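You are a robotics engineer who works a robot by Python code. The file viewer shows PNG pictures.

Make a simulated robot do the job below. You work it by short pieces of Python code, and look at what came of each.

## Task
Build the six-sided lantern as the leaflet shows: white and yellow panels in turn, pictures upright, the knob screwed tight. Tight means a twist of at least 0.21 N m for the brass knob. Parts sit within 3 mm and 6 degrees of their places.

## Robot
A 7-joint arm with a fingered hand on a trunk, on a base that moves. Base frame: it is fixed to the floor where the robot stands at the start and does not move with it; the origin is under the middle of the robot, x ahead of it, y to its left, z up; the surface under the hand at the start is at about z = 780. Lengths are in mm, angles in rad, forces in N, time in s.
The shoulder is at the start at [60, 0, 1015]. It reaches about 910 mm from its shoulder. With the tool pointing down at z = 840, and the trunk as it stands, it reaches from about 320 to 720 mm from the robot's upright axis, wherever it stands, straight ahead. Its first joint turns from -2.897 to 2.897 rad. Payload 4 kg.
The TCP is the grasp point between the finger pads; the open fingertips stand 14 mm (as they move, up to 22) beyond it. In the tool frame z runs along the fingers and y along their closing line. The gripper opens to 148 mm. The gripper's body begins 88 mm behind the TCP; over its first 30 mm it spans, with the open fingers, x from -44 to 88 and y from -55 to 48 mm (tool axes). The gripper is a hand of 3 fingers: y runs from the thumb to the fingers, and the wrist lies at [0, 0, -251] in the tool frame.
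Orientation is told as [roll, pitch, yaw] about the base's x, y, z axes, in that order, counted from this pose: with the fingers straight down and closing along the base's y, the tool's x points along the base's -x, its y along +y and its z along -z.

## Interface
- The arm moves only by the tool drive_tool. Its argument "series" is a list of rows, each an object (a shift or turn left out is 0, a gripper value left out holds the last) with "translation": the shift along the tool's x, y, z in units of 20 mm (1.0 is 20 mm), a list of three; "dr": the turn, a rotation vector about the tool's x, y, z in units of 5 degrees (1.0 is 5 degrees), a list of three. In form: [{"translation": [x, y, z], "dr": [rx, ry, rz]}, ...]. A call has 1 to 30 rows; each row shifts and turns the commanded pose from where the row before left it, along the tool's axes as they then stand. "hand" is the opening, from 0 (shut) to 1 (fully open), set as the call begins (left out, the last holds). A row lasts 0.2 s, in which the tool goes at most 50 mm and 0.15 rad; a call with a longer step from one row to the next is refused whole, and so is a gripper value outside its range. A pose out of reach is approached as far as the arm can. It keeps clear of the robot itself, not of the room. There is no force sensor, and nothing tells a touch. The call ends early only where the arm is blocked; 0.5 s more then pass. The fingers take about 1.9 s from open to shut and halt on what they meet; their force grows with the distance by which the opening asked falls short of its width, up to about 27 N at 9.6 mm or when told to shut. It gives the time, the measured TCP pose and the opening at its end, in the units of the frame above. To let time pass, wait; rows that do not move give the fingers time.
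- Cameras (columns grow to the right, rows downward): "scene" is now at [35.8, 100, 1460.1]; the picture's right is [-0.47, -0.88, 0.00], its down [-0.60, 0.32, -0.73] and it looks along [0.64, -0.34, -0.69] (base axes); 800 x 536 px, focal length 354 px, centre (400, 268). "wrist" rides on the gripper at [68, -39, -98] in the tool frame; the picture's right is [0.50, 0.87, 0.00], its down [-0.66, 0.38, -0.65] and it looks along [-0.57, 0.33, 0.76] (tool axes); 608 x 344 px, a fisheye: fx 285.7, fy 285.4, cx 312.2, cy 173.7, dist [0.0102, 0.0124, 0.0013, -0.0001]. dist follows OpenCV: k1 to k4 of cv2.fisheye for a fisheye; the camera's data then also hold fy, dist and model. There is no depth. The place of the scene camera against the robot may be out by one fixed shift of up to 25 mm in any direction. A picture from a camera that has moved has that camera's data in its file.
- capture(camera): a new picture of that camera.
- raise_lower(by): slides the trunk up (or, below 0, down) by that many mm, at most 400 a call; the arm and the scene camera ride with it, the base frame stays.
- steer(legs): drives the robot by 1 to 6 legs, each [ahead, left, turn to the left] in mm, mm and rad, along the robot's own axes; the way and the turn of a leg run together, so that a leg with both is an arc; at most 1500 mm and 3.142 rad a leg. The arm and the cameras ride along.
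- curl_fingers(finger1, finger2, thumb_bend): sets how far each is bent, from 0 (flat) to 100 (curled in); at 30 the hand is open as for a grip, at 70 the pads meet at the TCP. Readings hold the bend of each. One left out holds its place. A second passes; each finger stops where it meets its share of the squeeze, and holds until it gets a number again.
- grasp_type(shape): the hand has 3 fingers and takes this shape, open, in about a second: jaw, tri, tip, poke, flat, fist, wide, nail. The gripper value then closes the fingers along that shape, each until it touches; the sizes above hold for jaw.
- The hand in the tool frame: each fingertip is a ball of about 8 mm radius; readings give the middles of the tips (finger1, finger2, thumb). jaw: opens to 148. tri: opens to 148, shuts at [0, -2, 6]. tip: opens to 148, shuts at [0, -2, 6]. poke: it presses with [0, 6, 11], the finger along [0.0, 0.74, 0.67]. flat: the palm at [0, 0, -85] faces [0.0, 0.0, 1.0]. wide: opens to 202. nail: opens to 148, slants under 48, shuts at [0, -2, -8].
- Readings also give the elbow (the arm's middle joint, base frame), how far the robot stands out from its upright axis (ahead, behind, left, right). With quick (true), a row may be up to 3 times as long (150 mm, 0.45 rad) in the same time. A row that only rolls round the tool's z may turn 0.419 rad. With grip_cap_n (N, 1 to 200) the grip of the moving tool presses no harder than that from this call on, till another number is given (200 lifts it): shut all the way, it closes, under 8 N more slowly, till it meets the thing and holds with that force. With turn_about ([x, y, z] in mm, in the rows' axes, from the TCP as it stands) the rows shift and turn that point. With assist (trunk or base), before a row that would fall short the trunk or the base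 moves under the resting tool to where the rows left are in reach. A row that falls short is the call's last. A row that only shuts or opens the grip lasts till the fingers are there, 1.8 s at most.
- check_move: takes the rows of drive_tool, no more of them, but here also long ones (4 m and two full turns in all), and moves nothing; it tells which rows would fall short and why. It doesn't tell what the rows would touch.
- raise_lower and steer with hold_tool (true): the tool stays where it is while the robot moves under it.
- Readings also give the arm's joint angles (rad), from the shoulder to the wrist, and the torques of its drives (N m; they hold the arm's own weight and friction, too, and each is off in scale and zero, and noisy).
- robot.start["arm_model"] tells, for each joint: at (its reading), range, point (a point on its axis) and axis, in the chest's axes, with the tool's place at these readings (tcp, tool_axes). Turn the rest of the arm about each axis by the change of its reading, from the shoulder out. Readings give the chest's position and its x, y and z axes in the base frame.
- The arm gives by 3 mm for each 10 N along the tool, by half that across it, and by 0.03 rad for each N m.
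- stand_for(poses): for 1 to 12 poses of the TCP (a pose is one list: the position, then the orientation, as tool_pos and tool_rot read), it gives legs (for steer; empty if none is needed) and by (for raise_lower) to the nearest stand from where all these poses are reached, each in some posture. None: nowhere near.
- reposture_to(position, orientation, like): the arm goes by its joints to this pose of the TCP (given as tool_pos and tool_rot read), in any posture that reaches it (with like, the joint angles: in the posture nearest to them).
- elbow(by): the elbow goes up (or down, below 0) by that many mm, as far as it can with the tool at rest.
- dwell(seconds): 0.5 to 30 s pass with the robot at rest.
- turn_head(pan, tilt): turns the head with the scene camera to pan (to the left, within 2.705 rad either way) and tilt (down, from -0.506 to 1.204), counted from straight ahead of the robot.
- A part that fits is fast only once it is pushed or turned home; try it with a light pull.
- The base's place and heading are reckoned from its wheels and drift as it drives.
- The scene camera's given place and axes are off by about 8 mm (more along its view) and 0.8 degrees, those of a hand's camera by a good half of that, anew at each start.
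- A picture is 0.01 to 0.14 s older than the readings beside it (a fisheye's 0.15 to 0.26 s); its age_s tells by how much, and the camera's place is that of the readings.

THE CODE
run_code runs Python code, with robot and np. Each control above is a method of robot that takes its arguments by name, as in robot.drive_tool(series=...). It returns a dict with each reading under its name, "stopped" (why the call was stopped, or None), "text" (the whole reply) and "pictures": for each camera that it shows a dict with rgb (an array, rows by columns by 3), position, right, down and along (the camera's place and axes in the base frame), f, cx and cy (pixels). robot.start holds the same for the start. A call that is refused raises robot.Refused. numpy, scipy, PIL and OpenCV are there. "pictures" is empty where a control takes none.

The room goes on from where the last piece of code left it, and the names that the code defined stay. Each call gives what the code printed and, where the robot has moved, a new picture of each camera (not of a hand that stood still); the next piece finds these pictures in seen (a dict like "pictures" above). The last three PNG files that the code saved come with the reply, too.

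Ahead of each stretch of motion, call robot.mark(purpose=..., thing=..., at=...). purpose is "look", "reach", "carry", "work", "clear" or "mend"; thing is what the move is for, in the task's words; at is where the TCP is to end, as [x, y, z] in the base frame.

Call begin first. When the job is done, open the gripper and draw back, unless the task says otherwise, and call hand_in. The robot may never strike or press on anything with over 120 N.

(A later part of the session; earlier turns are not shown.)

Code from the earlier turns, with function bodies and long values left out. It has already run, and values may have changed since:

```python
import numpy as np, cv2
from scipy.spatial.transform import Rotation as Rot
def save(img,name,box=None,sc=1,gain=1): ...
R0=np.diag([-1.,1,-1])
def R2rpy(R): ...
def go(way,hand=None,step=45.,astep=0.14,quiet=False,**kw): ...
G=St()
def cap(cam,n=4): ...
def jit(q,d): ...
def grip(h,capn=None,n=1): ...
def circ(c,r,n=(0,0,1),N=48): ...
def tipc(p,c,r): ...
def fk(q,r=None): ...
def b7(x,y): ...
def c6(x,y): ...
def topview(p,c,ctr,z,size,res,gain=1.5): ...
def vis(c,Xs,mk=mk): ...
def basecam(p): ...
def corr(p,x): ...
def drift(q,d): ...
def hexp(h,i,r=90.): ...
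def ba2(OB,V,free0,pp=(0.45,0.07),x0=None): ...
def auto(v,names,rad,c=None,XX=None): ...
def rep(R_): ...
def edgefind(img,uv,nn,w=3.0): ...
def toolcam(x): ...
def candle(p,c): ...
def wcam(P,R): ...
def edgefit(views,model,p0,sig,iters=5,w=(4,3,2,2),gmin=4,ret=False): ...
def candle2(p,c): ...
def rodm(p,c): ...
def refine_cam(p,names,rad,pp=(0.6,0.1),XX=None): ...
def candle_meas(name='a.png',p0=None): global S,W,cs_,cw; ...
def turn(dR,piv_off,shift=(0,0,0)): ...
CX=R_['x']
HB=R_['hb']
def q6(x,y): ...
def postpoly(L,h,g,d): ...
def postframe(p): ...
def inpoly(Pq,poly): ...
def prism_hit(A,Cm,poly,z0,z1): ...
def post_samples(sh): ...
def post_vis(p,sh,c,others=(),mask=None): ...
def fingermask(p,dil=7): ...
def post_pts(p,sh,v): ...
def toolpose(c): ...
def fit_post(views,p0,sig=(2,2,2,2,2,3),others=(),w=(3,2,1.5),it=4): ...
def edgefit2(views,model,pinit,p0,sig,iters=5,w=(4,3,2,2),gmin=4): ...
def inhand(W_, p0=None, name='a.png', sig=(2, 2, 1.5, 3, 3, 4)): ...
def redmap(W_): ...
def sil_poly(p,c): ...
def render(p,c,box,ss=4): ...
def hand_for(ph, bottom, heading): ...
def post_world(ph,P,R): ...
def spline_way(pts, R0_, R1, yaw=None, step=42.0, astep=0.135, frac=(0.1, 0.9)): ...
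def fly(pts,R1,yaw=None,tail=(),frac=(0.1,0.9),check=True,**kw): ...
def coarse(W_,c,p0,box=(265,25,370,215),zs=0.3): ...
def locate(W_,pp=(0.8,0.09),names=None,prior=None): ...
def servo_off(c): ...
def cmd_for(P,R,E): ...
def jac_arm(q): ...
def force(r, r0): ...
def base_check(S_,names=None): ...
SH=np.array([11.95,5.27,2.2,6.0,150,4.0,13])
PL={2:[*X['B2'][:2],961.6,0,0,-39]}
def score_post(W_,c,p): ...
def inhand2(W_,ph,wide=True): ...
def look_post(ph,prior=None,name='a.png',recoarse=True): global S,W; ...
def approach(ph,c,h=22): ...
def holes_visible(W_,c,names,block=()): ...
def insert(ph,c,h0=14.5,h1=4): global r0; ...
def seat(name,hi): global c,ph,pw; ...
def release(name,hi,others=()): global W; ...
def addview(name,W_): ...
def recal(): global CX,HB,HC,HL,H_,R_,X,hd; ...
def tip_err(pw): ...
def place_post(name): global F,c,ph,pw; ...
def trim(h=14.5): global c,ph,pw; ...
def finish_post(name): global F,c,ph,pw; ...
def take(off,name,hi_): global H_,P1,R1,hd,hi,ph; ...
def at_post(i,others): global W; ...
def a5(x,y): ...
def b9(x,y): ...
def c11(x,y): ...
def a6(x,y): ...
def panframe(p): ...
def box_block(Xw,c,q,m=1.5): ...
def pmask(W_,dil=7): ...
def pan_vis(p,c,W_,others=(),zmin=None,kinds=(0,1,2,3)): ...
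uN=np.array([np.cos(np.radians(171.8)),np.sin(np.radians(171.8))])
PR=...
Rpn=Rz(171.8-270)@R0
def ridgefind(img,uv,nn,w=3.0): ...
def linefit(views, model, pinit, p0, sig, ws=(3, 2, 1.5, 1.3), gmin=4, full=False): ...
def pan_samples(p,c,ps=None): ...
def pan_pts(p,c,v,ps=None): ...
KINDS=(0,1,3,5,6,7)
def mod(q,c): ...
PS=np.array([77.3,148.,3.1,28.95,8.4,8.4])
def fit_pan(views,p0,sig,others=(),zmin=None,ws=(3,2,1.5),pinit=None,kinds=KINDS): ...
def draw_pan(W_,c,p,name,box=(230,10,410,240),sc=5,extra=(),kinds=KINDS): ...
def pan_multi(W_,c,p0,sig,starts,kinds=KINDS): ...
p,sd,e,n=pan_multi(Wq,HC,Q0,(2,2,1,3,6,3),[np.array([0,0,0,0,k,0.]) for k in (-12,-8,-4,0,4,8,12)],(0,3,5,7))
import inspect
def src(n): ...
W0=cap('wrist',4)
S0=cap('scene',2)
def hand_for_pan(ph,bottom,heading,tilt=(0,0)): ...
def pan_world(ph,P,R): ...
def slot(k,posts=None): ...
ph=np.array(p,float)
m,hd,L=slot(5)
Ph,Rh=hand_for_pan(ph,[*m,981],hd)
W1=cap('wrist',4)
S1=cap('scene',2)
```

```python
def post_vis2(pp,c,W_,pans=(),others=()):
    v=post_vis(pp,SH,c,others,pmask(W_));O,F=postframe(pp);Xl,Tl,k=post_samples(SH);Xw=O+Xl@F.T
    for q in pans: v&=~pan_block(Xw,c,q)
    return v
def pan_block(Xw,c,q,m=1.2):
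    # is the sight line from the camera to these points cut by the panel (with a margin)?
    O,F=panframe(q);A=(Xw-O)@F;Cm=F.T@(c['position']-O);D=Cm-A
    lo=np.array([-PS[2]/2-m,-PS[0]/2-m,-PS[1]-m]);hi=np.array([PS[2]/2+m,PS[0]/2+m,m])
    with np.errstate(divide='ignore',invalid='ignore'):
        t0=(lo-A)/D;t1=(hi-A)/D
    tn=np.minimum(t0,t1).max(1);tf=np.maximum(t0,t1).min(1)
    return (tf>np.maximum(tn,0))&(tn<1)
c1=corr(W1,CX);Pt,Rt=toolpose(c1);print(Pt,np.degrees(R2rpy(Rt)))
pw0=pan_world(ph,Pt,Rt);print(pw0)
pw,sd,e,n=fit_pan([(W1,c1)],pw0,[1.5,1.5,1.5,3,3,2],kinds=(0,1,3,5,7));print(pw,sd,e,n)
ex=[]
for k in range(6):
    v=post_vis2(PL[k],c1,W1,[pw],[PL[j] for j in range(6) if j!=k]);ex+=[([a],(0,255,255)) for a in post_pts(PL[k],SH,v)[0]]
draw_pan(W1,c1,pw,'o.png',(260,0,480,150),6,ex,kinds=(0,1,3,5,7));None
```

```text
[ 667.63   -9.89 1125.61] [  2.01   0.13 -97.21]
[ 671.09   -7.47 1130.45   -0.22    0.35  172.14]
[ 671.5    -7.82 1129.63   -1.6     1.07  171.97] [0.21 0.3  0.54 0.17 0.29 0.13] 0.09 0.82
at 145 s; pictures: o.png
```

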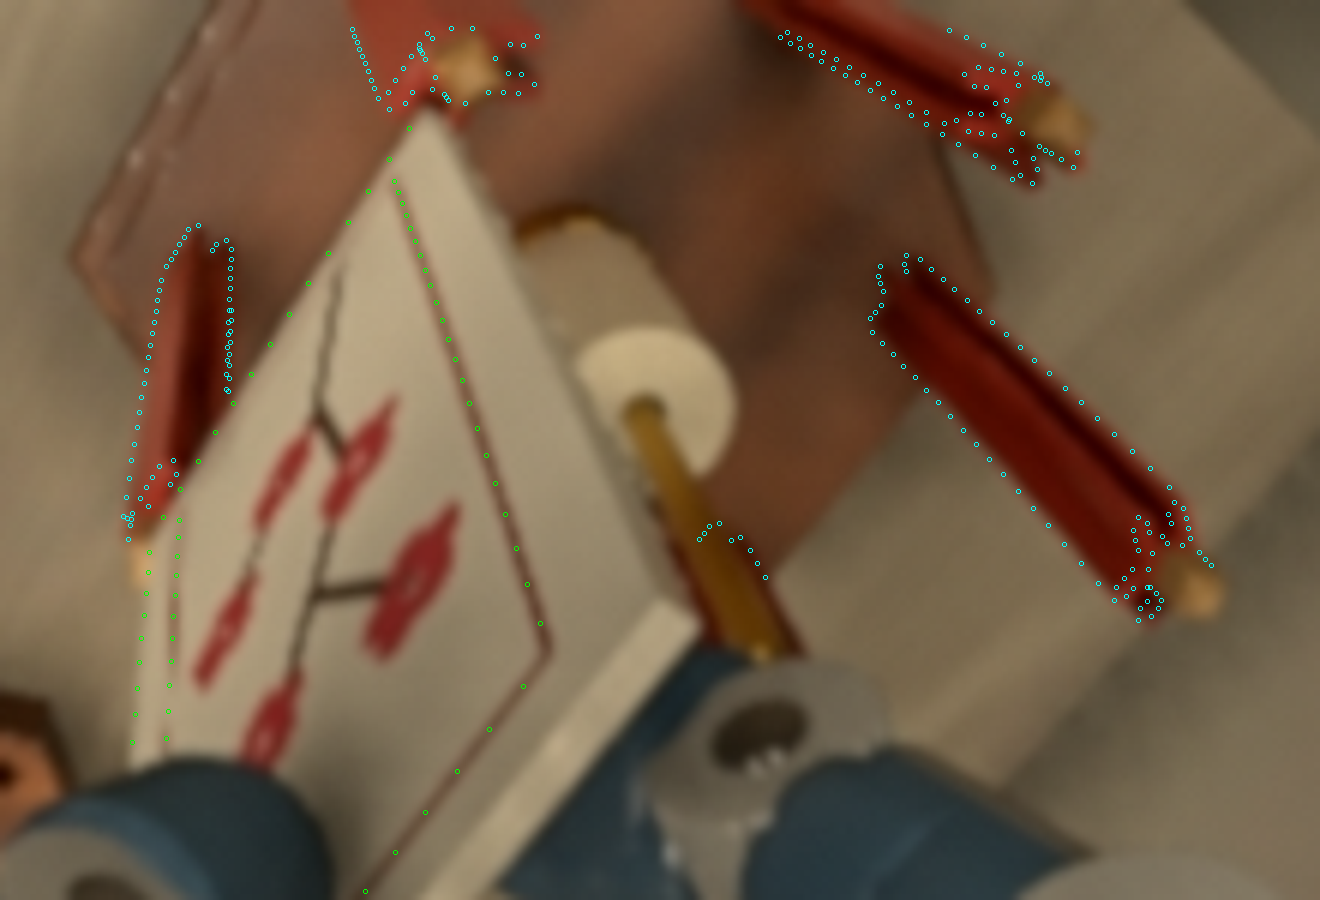

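```python
def posts_of(q):
    return {k:[PL[k][0]+q[6+3*k],PL[k][1]+q[7+3*k],961.6,-q[6+3*k],-q[7+3*k],PL[k][5]+q[8+3*k]] for k in range(6)}
def fit_cage(W_,c0,pans=(),d0=None,pp=(0.9,0.1),st=0.5):
    q=np.zeros(24);sig=np.r_[[pp[0]]*3,[pp[1]]*3,[st,st,1.0]*6];C=c0['position']
    if d0 is not None: q[:6]=d0
    p0=q.copy();Xl,Tl,kd=post_samples(SH)
    for rnd in range(2):
        c=jit(c0,q[:6]);PP=posts_of(q)
        vis={k:post_vis2(PP[k],c,W_,pans,[PP[j] for j in range(6) if j!=k])&~rod_block(postframe(PP[k])[0]+Xl@postframe(PP[k])[1].T,c) for k in range(6)}
        def model(q,c_):
            PP=posts_of(q);M=Rot.from_rotvec(np.radians(q[3:6])).as_matrix();A=[];T=[]
            for k in range(6):
                O,F=postframe(PP[k]);A.append(O+Xl[vis[k]]@F.T);T.append(Tl[vis[k]]@F.T)
            A=np.concatenate(A);T=np.concatenate(T);return C+(A-C-q[:3])@M,T@M,np.zeros(len(A),bool)
        q,sd,e,n=linefit([(W_['rgb'],c0)],model,q,p0,sig,(2.5,1.7) if rnd==0 else (1.5,1.2),gmin=6)
    c=jit(c0,q[:6]);c['d']=q[:6];c['vis']=vis
    return c,posts_of(q),q,sd,e,n
def rod_block(Xw,c):
    C=c['position'];out=np.zeros(len(Xw),bool)
    for z in np.arange(815,1022,4.):
        t=(z-Xw[:,2])/(C[2]-Xw[:,2]);Q=Xw+t[:,None]*(C-Xw);out|=(t>0)&(np.hypot(Q[:,0]-HB[0],Q[:,1]-HB[1])<(17 if z<910 else 5))
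    return out
KP=(0,1,3,5,7,8)
PLACED={}
def measure_pan(W_,k,ph_,sig=(1.5,1.5,1.5,3,3,2),d0=None,draw=True,kinds=KP,zmin=None):
    c0=corr(W_,CX);cj=c0 if d0 is None else jit(c0,d0);Pt,Rt=toolpose(cj);pw0=pan_world(ph_,Pt,Rt)
    pw,_,_,_=fit_pan([(W_,cj)],pw0,sig,kinds=kinds,zmin=zmin)
    c,PP,q,sd,e,n=fit_cage(W_,c0,[pw]+list(PLACED.values()),d0);print('cam d',q[:6].round(2),'sd',sd[:3].round(2),'fit',e,n)
    print(' posts',{j:q[6+3*j:9+3*j].round(1).tolist() for j in (k,(k+1)%6)})
    Pt,Rt=toolpose(c);Oh,Fh=panframe(pw);P0,R0t=toolpose(cj);phn=pan_hand(pw,P0,R0t)
    pw,sd,e,n=fit_pan([(W_,c)],pan_world(ph_,Pt,Rt),sig,kinds=kinds,pinit=pan_world(phn,Pt,Rt),zmin=zmin);phn=pan_hand(pw,Pt,Rt)
    m,hd,L=slot(k,PP);nv=np.array([np.cos(np.radians(hd)),np.sin(np.radians(hd))]);av=np.array([-nv[1],nv[0]])
    b=pw[:2]+pw[3:5]-m
    print(' panel in hand',phn.round(2),'sd',sd.round(2),e,n)
    print(' bottom off: out %.2f along %.2f z %.1f  heading %.2f  tilt(out,along) %.2f %.2f  span %.2f'%(b@nv,b@av,pw[2]-PS[1],(pw[5]-hd+180)%360-180,pw[3:5]@nv,pw[3:5]@av,L))
    if draw:
        ex=[([a],(0,255,255)) for j in range(6) for a in post_pts(PP[j],SH,c['vis'][j])[0]]
        draw_pan(W_,c,pw,'o.png',(255,0,455,170),5.5,ex,kinds=kinds)
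    return dict(c=c,PP=PP,pw=pw,ph=phn,m=m,hd=hd,E=servo_off(c))
def pan_hand(pw,P,R):
    O,F=panframe(pw);Q=R@R0.T;Oh=Q.T@(O-P);Fh=Q.T@F;d=-Fh[:,2]*PS[1]
    return np.array([*Oh,d[0],d[1],np.degrees(np.arctan2(Fh[1,0],Fh[0,0]))])
M1=measure_pan(W1,5,ph);print(M1['E'][0])
```

```text
cam d [-0.48  0.27 -0.13 -0.04  0.04 -0.05] sd [0.46 0.46 0.45] fit 0.29 0.59
 posts {5: [0.1, -0.3, -0.4], 0: [-0.4, -0.2, -0.3]}
 panel in hand [ -2.66   3.64   4.08  -0.46  -6.86 -90.79] sd [0.18 0.23 0.47 0.16 0.23 0.12] 0.1 0.73
 bottom off: out 2.58 along -0.44 z 981.7  heading 0.00  tilt(out,along) 1.77 -0.67  span 90.04
[-1.32 -0.11  1.34]
at 145 s; pictures: o.png
```

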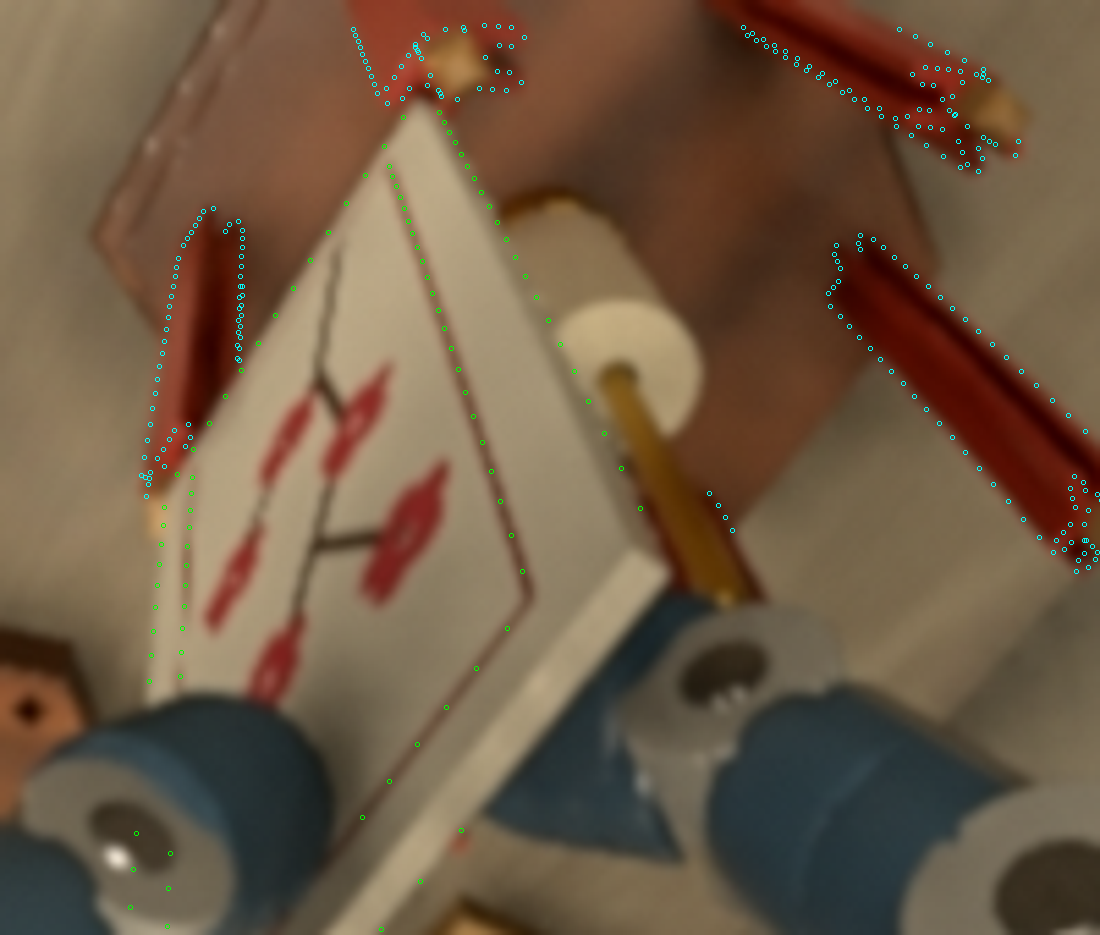

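```python
def pmask(W_,dil=7):
    im=cv2.GaussianBlur(np.asarray(W_['rgb'],np.float32),(0,0),1);m=((im[...,2]>im[...,0]*0.97)).astype(np.uint8)
    m=cv2.morphologyEx(m,cv2.MORPH_OPEN,np.ones((3,3),np.uint8))
    if W_.get('model')=='fisheye': m[135:,95:215]=1;m[132:190,200:298]=1;m[110:150,368:420]=1;m[130:,400:510]=1;m[215:,285:330]=1
    return cv2.dilate(m,np.ones((dil,dil),np.uint8))>0
M1=measure_pan(W1,5,ph,draw=False)
def pan_cmd(M,z,off=(0,0)):
    P,R=hand_for_pan(M['ph'],[M['m'][0]+off[0],M['m'][1]+off[1],z],M['hd']);return cmd_for(P,R,M['E'])
Pa,Ra=pan_cmd(M1,977);Pb,Rb=pan_cmd(M1,965.5);print(Pa-G.P,Pb-G.P)
rfree=G.r
r=go([(Pa,Ra),(Pb,Rb)],step=8)
W2=cap('wrist',4);W2['stand']=2
M2=measure_pan(W2,5,M1['ph'],d0=M1['c']['d']);print(M2['E'][0])
```

```text
cam d [-0.46  0.28 -0.05 -0.04  0.05 -0.02] sd [0.46 0.46 0.45] fit 0.29 0.59
 posts {5: [0.1, -0.3, -0.4], 0: [-0.4, -0.2, -0.3]}
 panel in hand [ -2.59   3.69   3.89  -0.5   -6.9  -90.83] sd [0.21 0.25 0.55 0.18 0.24 0.13] 0.1 0.77
 bottom off: out 2.52 along -0.41 z 981.6  heading 0.02  tilt(out,along) 1.83 -0.69  span 90.02
[ 0.77  0.16 -4.64] [  0.77   0.16 -16.14]
t 146.0 pos [668.3, -9.8, 1109.4] rot [  2.8  -0.5 -97.2] w 10.4 stop None
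  q [-0.36, 0.29, 0.548, 1.78, -0.22, 1.103, 1.114] tau [-0.09, -11.05, 1.13, -6.06, 0.08, -0.07, -0.02] elbow [472.1, -252.4, 1470.3]
  tips [[20.0, 11.3, 5.8], [-20.3, 10.6, 6.9], [-0.2, -5.1, 4.8]] bend [62.0, 62.0, 70.0] base [304.1, -318.6, 0.002] chest [307.0, -317.3, 1154.2]
  err [-0.82 -0.36  1.37] [-0.24  0.1  -0.05]
cam d [-0.64  0.34  1.51 -0.04 -0.04 -0.03] sd [0.44 0.45 0.39] fit 0.27 0.62
 posts {5: [0.5, -0.2, 0.8], 0: [-0.2, 0.2, 0.0]}
 panel in hand [ -2.47   3.85   3.7   -0.54  -7.77 -90.86] sd [0.22 0.25 0.54 0.18 0.23 0.13] 0.07 0.78
 bottom off: out 0.97 along 1.32 z 966.8  heading 0.17  tilt(out,along) 0.55 0.88  span 89.68
[-1.58 -0.09  2.86]
at 146 s; pictures: scene, wrist, o.png
```

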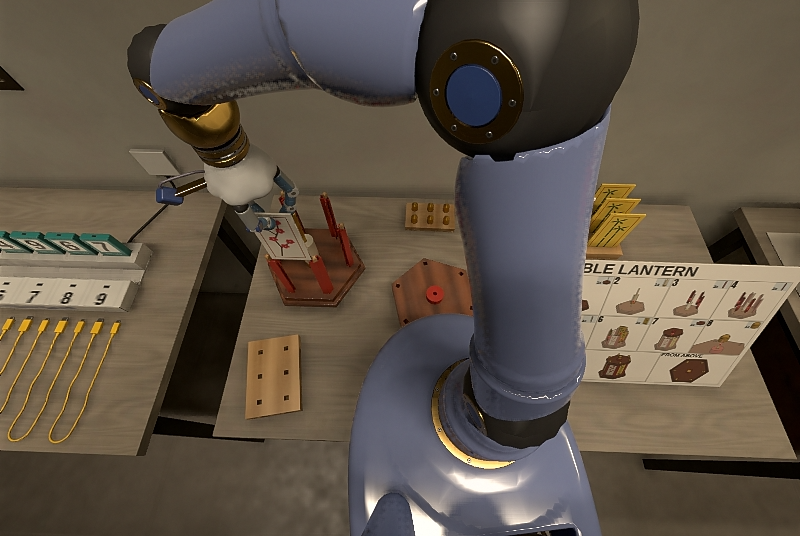

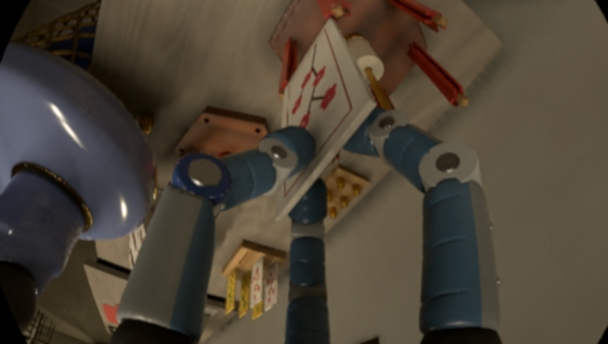

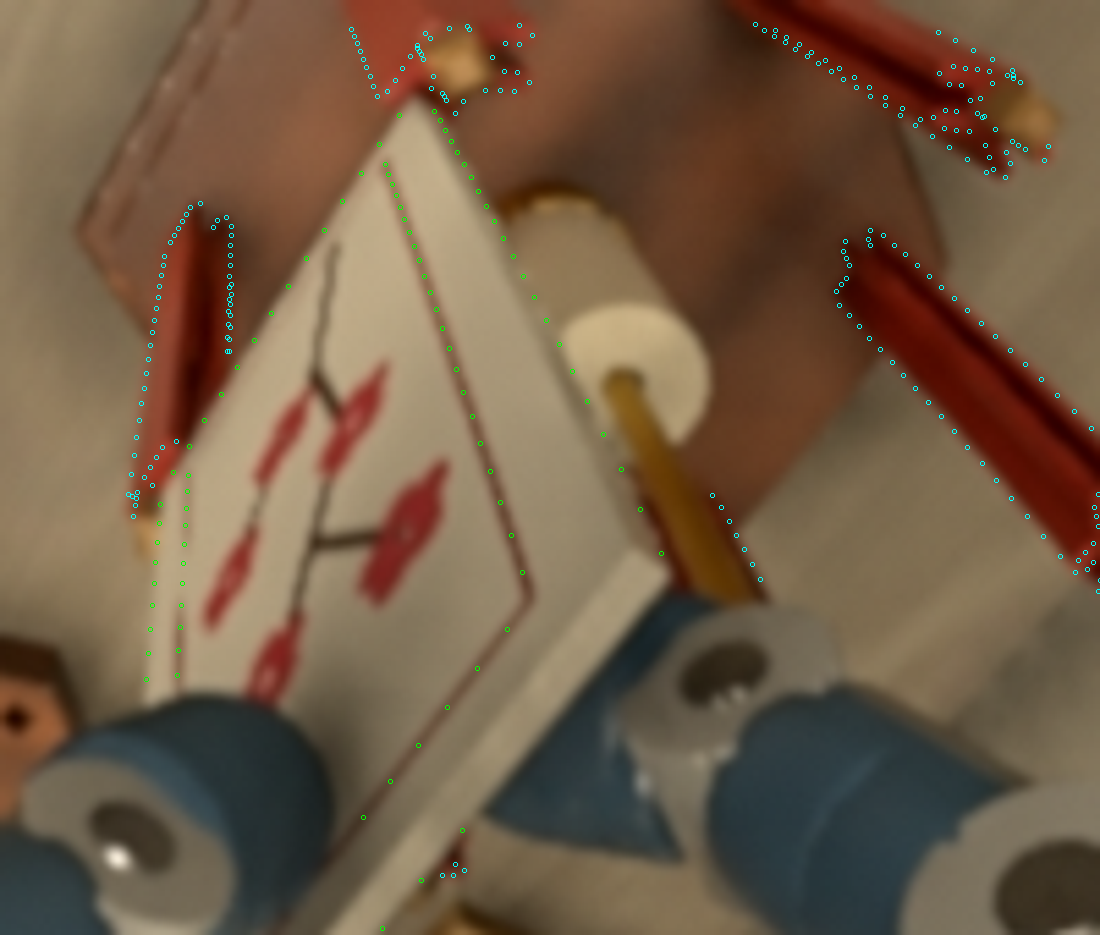

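```python
Pb,Rb=pan_cmd(M2,963.8);print(Pb-G.P)
r=go([(Pb,Rb)],step=8)
W3=cap('wrist',4);W3['stand']=2
M3=measure_pan(W3,5,M2['ph'],d0=M2['c']['d']);print(M3['E'][0])
```

```text
[ 0.49  0.41 -2.98]
t 146.7 pos [669.6, -10.5, 1106.3] rot [  2.8   0.1 -97.2] w 10.4 stop None
  q [-0.356, 0.288, 0.548, 1.791, -0.215, 1.087, 1.11] tau [0.22, -10.8, 0.96, -5.87, 0.1, -0.1, -0.05] elbow [475.3, -255.1, 1467.5]
  tips [[20.0, 11.3, 5.8], [-20.3, 10.6, 6.9], [-0.2, -5.1, 4.8]] bend [62.0, 62.0, 70.0] base [304.1, -318.6, 0.002] chest [306.9, -317.3, 1154.2]
  err [-0.01 -1.46  1.25] [0.02 0.22 0.07]
cam d [-1.55  0.99  0.4  -0.   -0.   -0.04] sd [0.44 0.45 0.42] fit 0.27 0.52
 posts {5: [0.3, -0.2, 0.2], 0: [0.0, -0.3, -0.5]}
 panel in hand [ -2.49   3.77   3.74  -0.5   -6.86 -90.85] sd [0.22 0.27 0.57 0.17 0.25 0.14] 0.12 0.79
 bottom off: out 0.18 along -0.02 z 962.7  heading -0.21  tilt(out,along) -0.38 -0.60  span 90.15
[-2.18 -0.91  1.77]
at 147 s; pictures: scene, wrist, o.png
```

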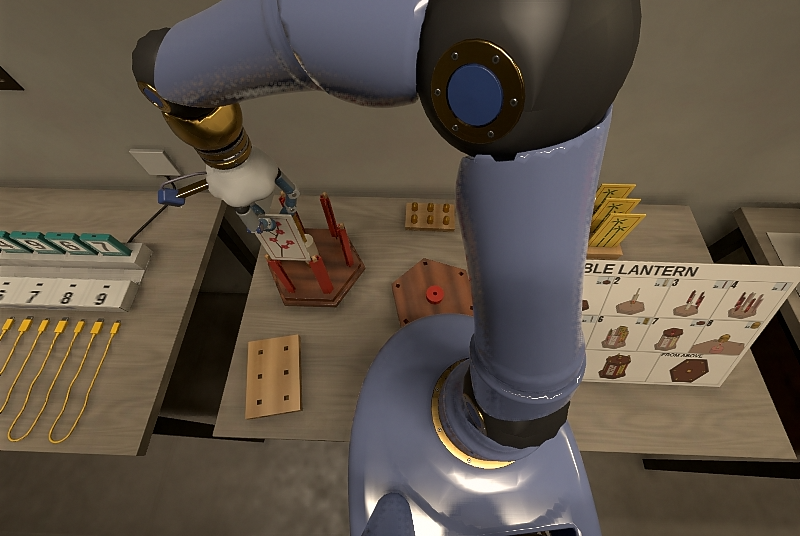

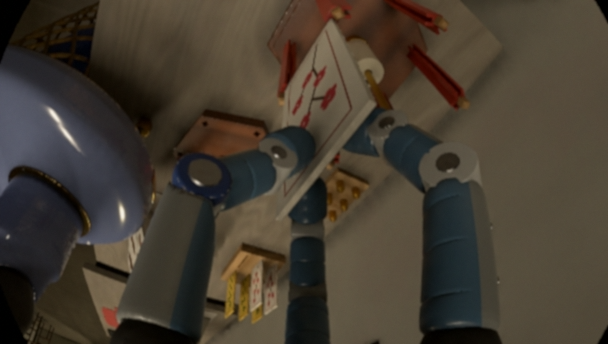

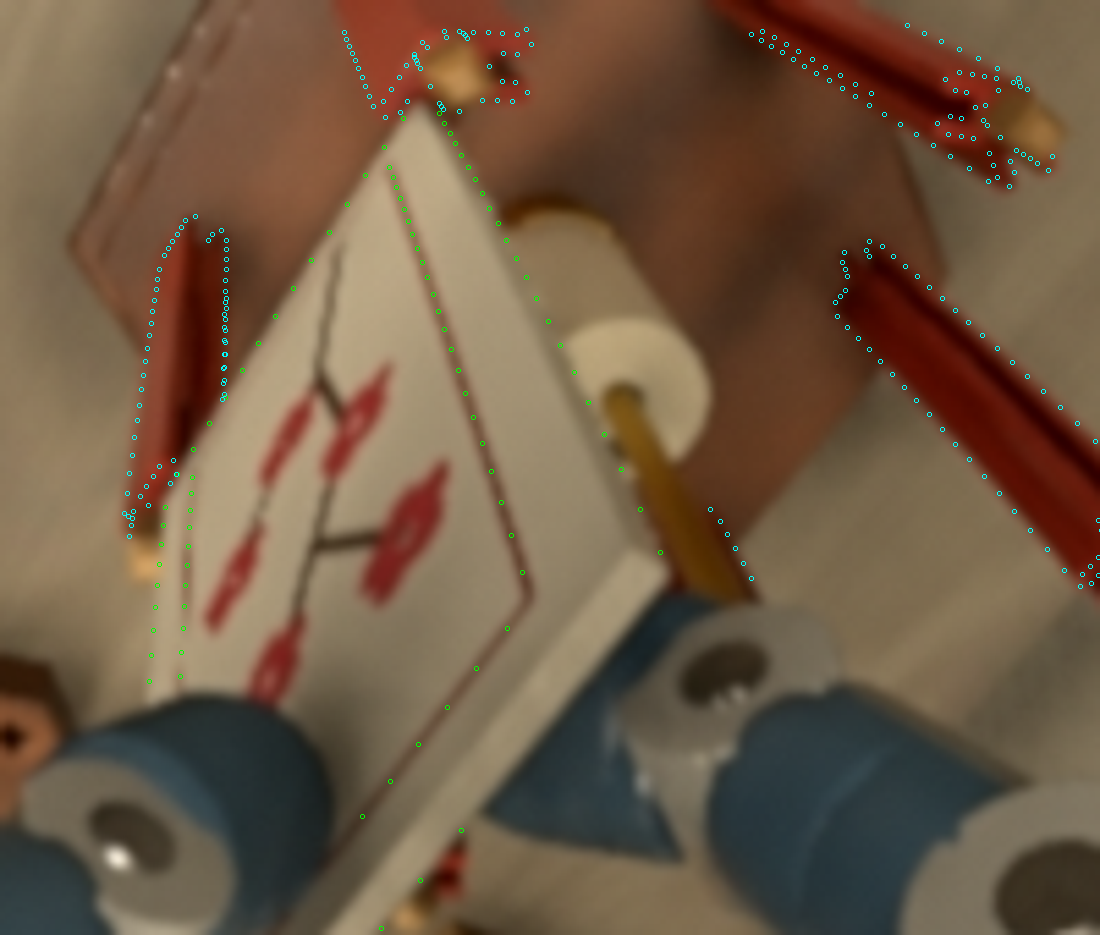

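```python
rfree=G.r
r=go([(G.P+[0,0,-9],G.R)],step=4.5);print(force(r,rfree))
W4=cap('wrist',4);W4['stand']=2
M4=measure_pan(W4,5,M3['ph'],d0=M3['c']['d']);print(M4['E'][0])
```

```text
t 147.6 pos [669.8, -9.5, 1097.4] rot [  2.8   0.1 -97.2] w 10.4 stop None
  q [-0.36, 0.3, 0.543, 1.808, -0.223, 1.059, 1.117] tau [-0.02, -10.93, 1.21, -5.9, 0.08, -0.07, -0.03] elbow [480.3, -254.1, 1465.5]
  tips [[20.0, 11.3, 5.8], [-20.3, 10.6, 6.9], [-0.2, -5.1, 4.8]] bend [62.0, 62.0, 70.0] base [304.1, -318.6, 0.002] chest [306.8, -317.4, 1154.2]
  err [ 0.19 -0.46  1.35] [0.02 0.22 0.07]
[ 0.55 -0.23 -0.39]
cam d [-1.5   1.14 -0.73 -0.01  0.04 -0.03] sd [0.42 0.44 0.37] fit 0.27 0.61
 posts {5: [0.5, -0.3, 0.8], 0: [-0.2, 0.2, 0.1]}
 panel in hand [ -2.63   3.65   4.15  -0.53  -7.13 -90.81] sd [0.26 0.29 0.62 0.2  0.26 0.14] 0.1 0.73
 bottom off: out 0.59 along -0.64 z 953.2  heading 0.19  tilt(out,along) -0.17 -0.57  span 89.61
[-2.14 -0.15  0.83]
at 148 s; pictures: scene, wrist, o.png
```

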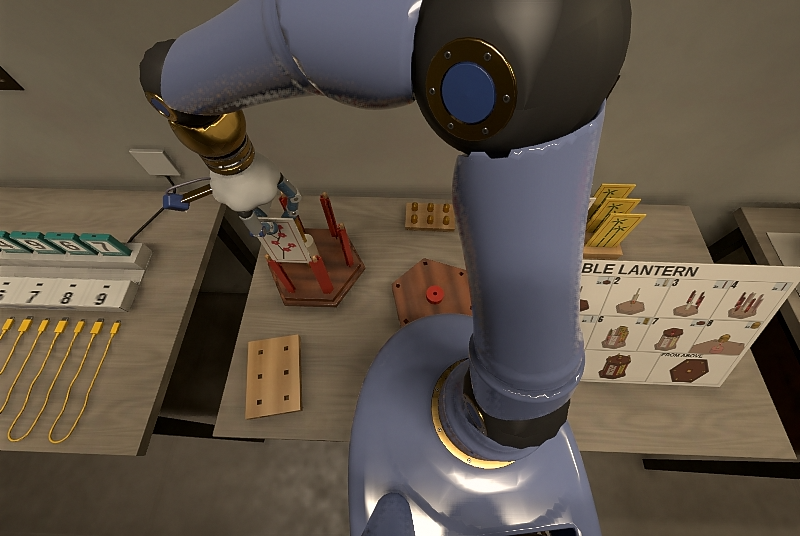

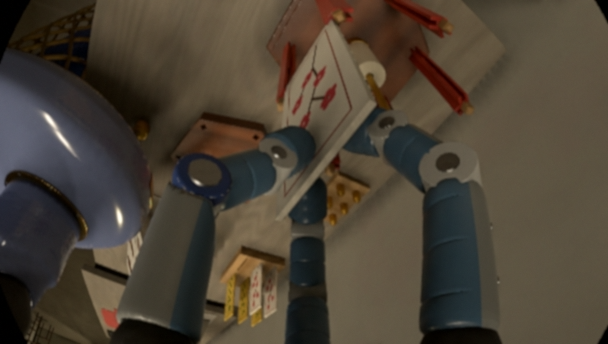

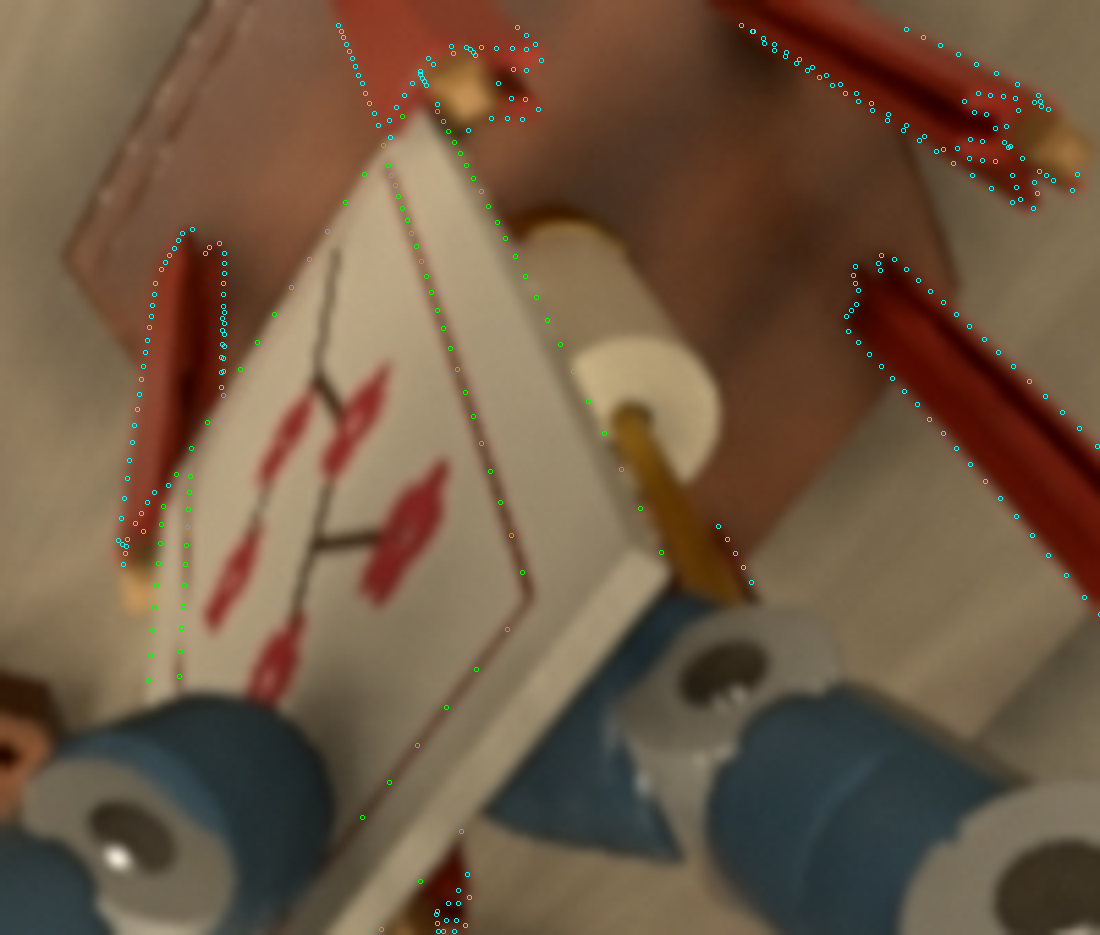

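```python
Pb,Rb=pan_cmd(M4,835);print(Pb-G.P)
rfree=G.r
r=go([(Pb,G.R)],step=20);print(force(r,rfree))
W5=cap('wrist',4);W5['stand']=2
M5=measure_pan(W5,5,M4['ph'],d0=M4['c']['d'],kinds=(0,5,7));print(M5['E'][0])
```

```text
[   0.73   -0.18 -118.19]
t 149.4 pos [669.6, -8.1, 978.6] rot [  2.8   0.1 -97.2] w 10.3 stop None
  q [-0.422, 0.496, 0.482, 1.943, -0.386, 0.763, 1.26] tau [0.08, -12.83, 1.9, -4.72, 0.04, -0.14, -0.04] elbow [530.4, -225.0, 1432.7]
  tips [[20.0, 11.3, 5.8], [-20.3, 10.6, 6.9], [-0.2, -5.1, 4.8]] bend [62.0, 62.0, 70.0] base [304.1, -318.6, 0.002] chest [306.9, -317.4, 1154.1]
  err [-0.74  1.12  0.75] [0.02 0.22 0.07]
[ 4.89  4.55 -7.55]
cam d [-1.41  0.31 -1.48 -0.08 -0.04  0.03] sd [0.3  0.32 0.21] fit 0.21 0.67
 posts {5: [0.6, -0.4, 1.7], 0: [0.0, -0.4, -0.2]}
 panel in hand [ -2.97   3.48   4.73  -4.03 -10.14 -90.32] sd [0.45 0.46 0.96 1.13 1.34 0.41] 0.17 0.8
 bottom off: out 2.87 along -5.59 z 835.1  heading 0.50  tilt(out,along) 2.79 -3.70  span 90.12
[-1.62  1.    0.36]
at 149 s; pictures: scene, wrist, o.png
```

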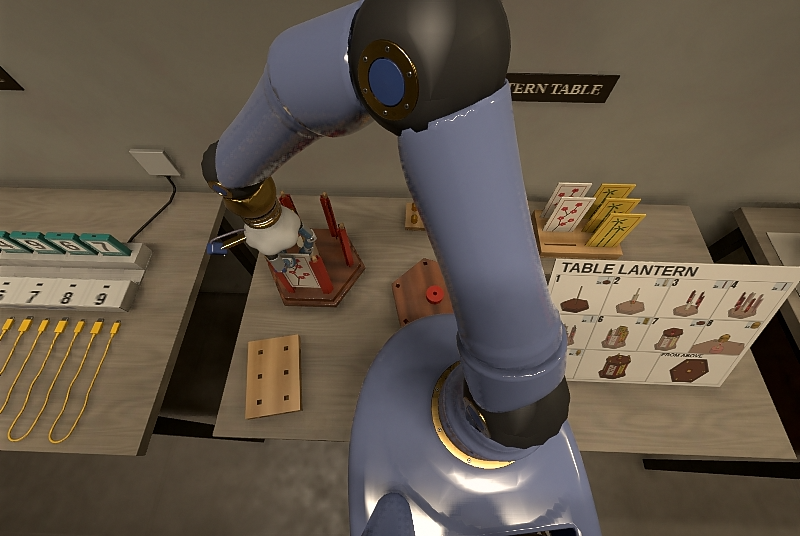

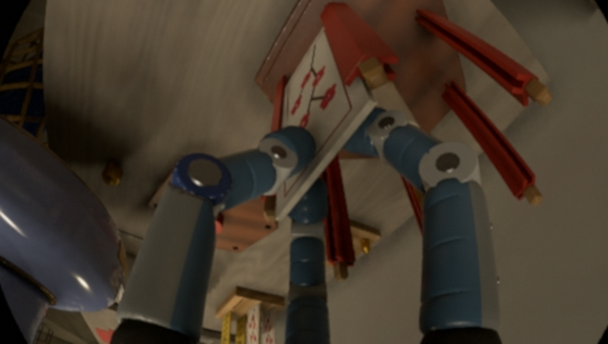

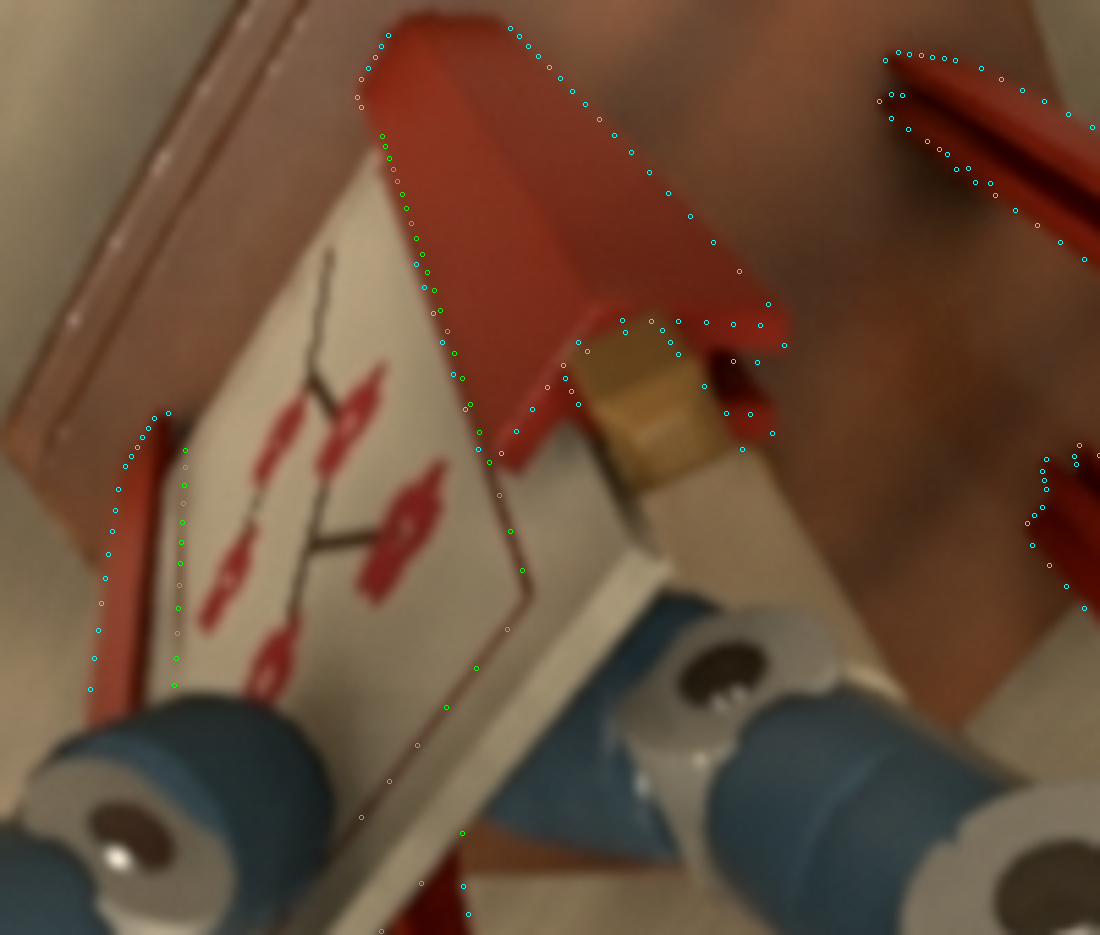

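```python
robot.mark(purpose='work',thing='white panel 1',at=[670.,-9.,953.])
rfree=G.r
r=go([(G.P+[-0.1,-1.2,-16],G.R),(G.P+[-0.1,-1.2,-26],G.R,5)],step=16);print(force(r,rfree))
W6=cap('wrist',4);W6['stand']=2
def pan_top(W_,k,ph_,d0=None):
    # height of a panel that sits in its grooves: only the top edge and the top frame line
    c0=corr(W_,CX);Pt,Rt=toolpose(c0);pw0=pan_world(ph_,Pt,Rt)
    c,PP,q,sd,e,n=fit_cage(W_,c0,[pw0]+list(PLACED.values()),d0);m,hd,L=slot(k,PP);Pt,Rt=toolpose(c);z0=pan_world(ph_,Pt,Rt)[2]
    pw,sd,e,n=fit_pan([(W_,c)],[*m,z0,0,0,hd],[0.6,0.6,3,0.3,0.3,0.5],kinds=(0,1,4,5))
    print('cam d',q[:6].round(2),'posts',q[6:].round(1).reshape(6,3).tolist());print('top',pw.round(2),sd.round(2),e,n,'expected from the hand',round(z0,2))
    draw_pan(W_,c,pw,'o.png',(235,0,435,230),4,[([a],(0,255,255)) for j in range(6) for a in post_pts(PP[j],SH,c['vis'][j])[0]],kinds=(0,1,4,5))
    return pw,c
pw6,c6=pan_top(W6,5,M4['ph'],M5['c']['d'])
```

```text
t 150.6 pos [670.6, -10.0, 953.3] rot [  2.8   0.1 -97.2] w 10.0 stop None
  q [-0.449, 0.543, 0.449, 1.962, -0.421, 0.698, 1.292] tau [-0.14, -12.3, 1.66, -4.22, 0.03, -0.06, -0.04] elbow [539.0, -215.2, 1423.2]
  tips [[19.2, 11.3, 6.3], [-20.3, 10.6, 6.9], [-0.2, -5.1, 4.8]] bend [62.0, 62.0, 70.0] base [304.1, -318.6, 0.002] chest [307.0, -317.3, 1154.1]
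  err [0.36 0.42 1.45] [0.02 0.22 0.07]
[0.4  0.3  1.14]
cam d [-1.67  1.09  0.59 -0.04 -0.06 -0.01] posts [[-0.4, 0.0, 0.2], [0.1, -0.4, 0.3], [0.0, -0.0, 0.0], [1.4, -0.0, 0.6], [-0.4, -0.0, 1.3], [0.5, -0.1, 2.2]]
top [672.48  -7.31 958.99   0.22  -0.02 171.69] [0.37 0.6  0.72 0.23 0.3  0.16] 0.22 0.79 expected from the hand 958.06
at 151 s; pictures: scene, wrist, o.png
```

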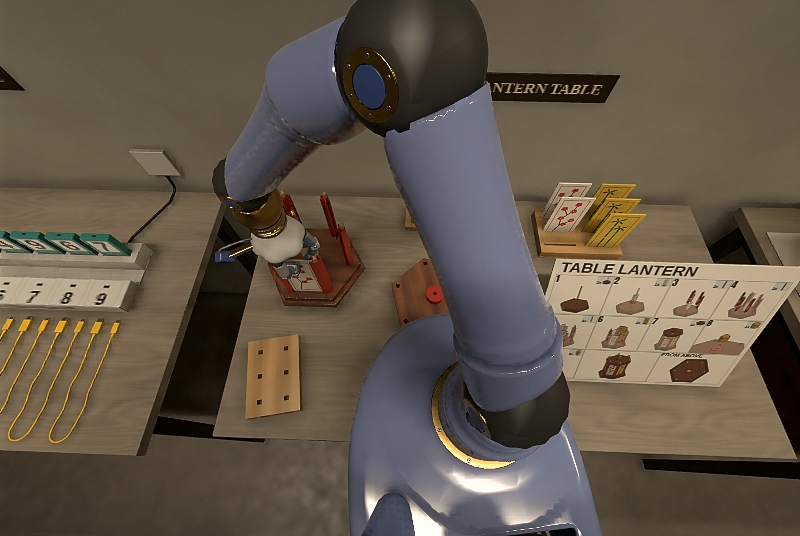

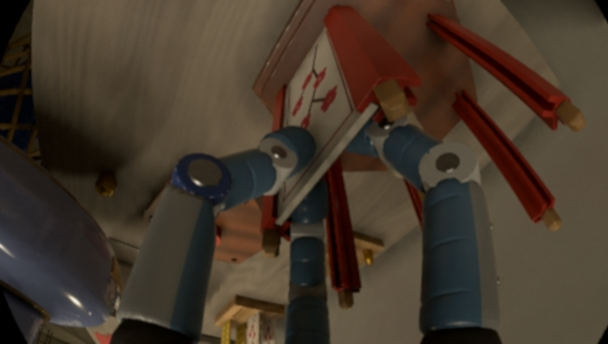

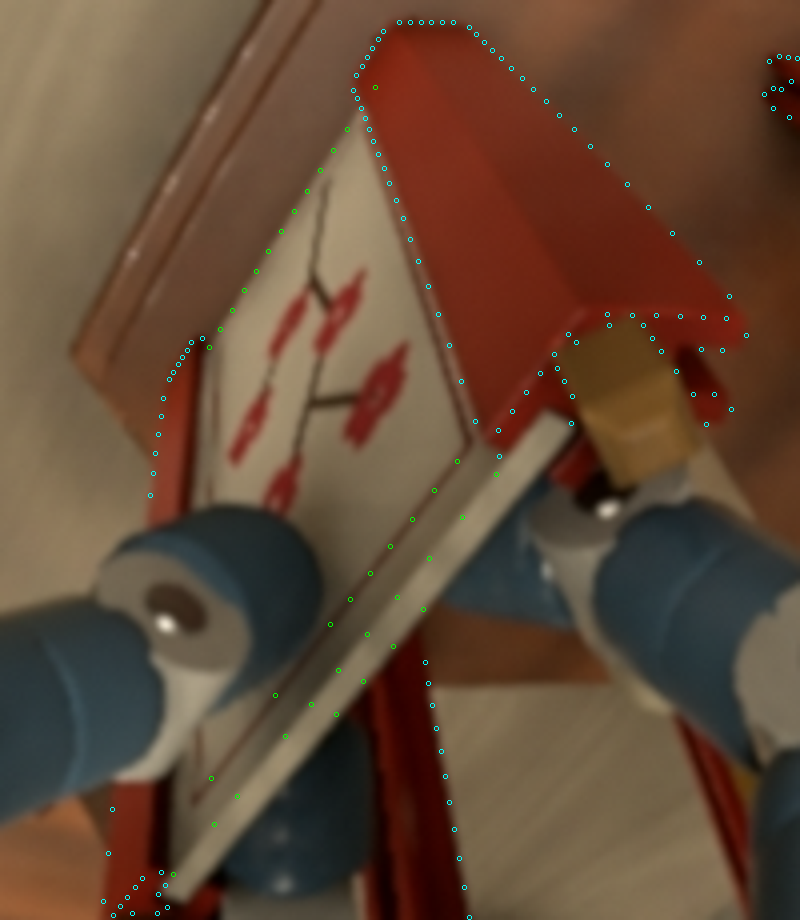

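```python
print(PR,uN)
PLACED[5]=np.array([*slot(5)[0],959.3,0,0,slot(5)[1]])
def pan_release(k):
    m,hd,L=slot(k);nv=np.array([np.cos(np.radians(hd)),np.sin(np.radians(hd)),0]);ty=G.R[:,1].copy();ty[2]=0
    P=G.P.copy();return [(P,G.R),(P,G.R),(P+ty*1.8+[0,0,3],G.R),(P+ty*2.5+[0,0,28],G.R)]
robot.mark(purpose='clear',thing='white panel 1',at=[float(G.P[0]+2),float(G.P[1]),float(G.P[2]+28)])
r=go(pan_release(5),hand=0.2,step=30)
P2=np.array([785.5,-637.,972.])
robot.mark(purpose='reach',thing='white panel 2',at=[783.,-636.,926.5])
r=fly([(G.P[0]+1,G.P[1]-15,1015),(700,-200,1040),(772,-540,1020),(P2[0],P2[1]+8,992)],Rpn,tail=[(P2,Rpn)],hand=0.27)
Wq=cap('wrist',4);Wq['stand']=2
save(Wq['rgb'],'w.png',(200,0,440,240),4,1.4)
```

```text
{'w1': [745.2, -632.5, 931.6, -5, 0.7, 172], 'w2': [785, -637, 931.8, 0, 0, 171.8], 'w3': [826.7, -642.4, 931.8, 0, 0, 171.8], 'y1': [730.5, -731, 931.8, 0, 0, 171.8], 'y2': [771, -735.3, 931.8, 0, 0, 171.8], 'y3': [812.5, -740.6, 931.8, 0, 0, 171.8]} [-0.99  0.14]
t 152.7 pos [673.0, -10.8, 981.2] rot [  2.8   0.2 -97.2] w 30.7 stop None
  q [-0.419, 0.49, 0.476, 1.943, -0.379, 0.761, 1.244] tau [-0.54, -12.03, 1.45, -5.0, 0.05, 0.04, 0.02] elbow [530.3, -228.0, 1435.8]
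  tips [[20.2, 11.6, 5.5], [-20.9, 12.5, 5.7], [0.1, -21.4, 5.8]] bend [62.0, 62.0, 62.0] base [304.1, -318.6, 0.002] chest [307.0, -317.3, 1154.1]
  err [ 0.29 -0.07  1.35] [0.13 0.21 0.07]
t 156.6 pos [786.4, -635.9, 972.0] rot [ -0.1   0.  -98.3] w 40.5 stop None
  q [0.752, 0.712, 0.148, 1.501, -0.122, 0.937, -0.421] tau [-0.61, -16.39, 0.51, -5.23, 0.01, -0.06, 0.03] elbow [554.7, -484.1, 1385.3]
  tips [[24.7, 14.0, 5.5], [-24.1, 13.8, 5.8], [0.3, -28.3, 5.7]] bend [59.0, 59.0, 59.0] base [304.1, -318.6, 0.002] chest [306.9, -318.2, 1155.6]
  err [0.9 1.1 0. ] [ 0.02  0.11 -0.12]
at 157 s; pictures: scene, wrist, w.png
```

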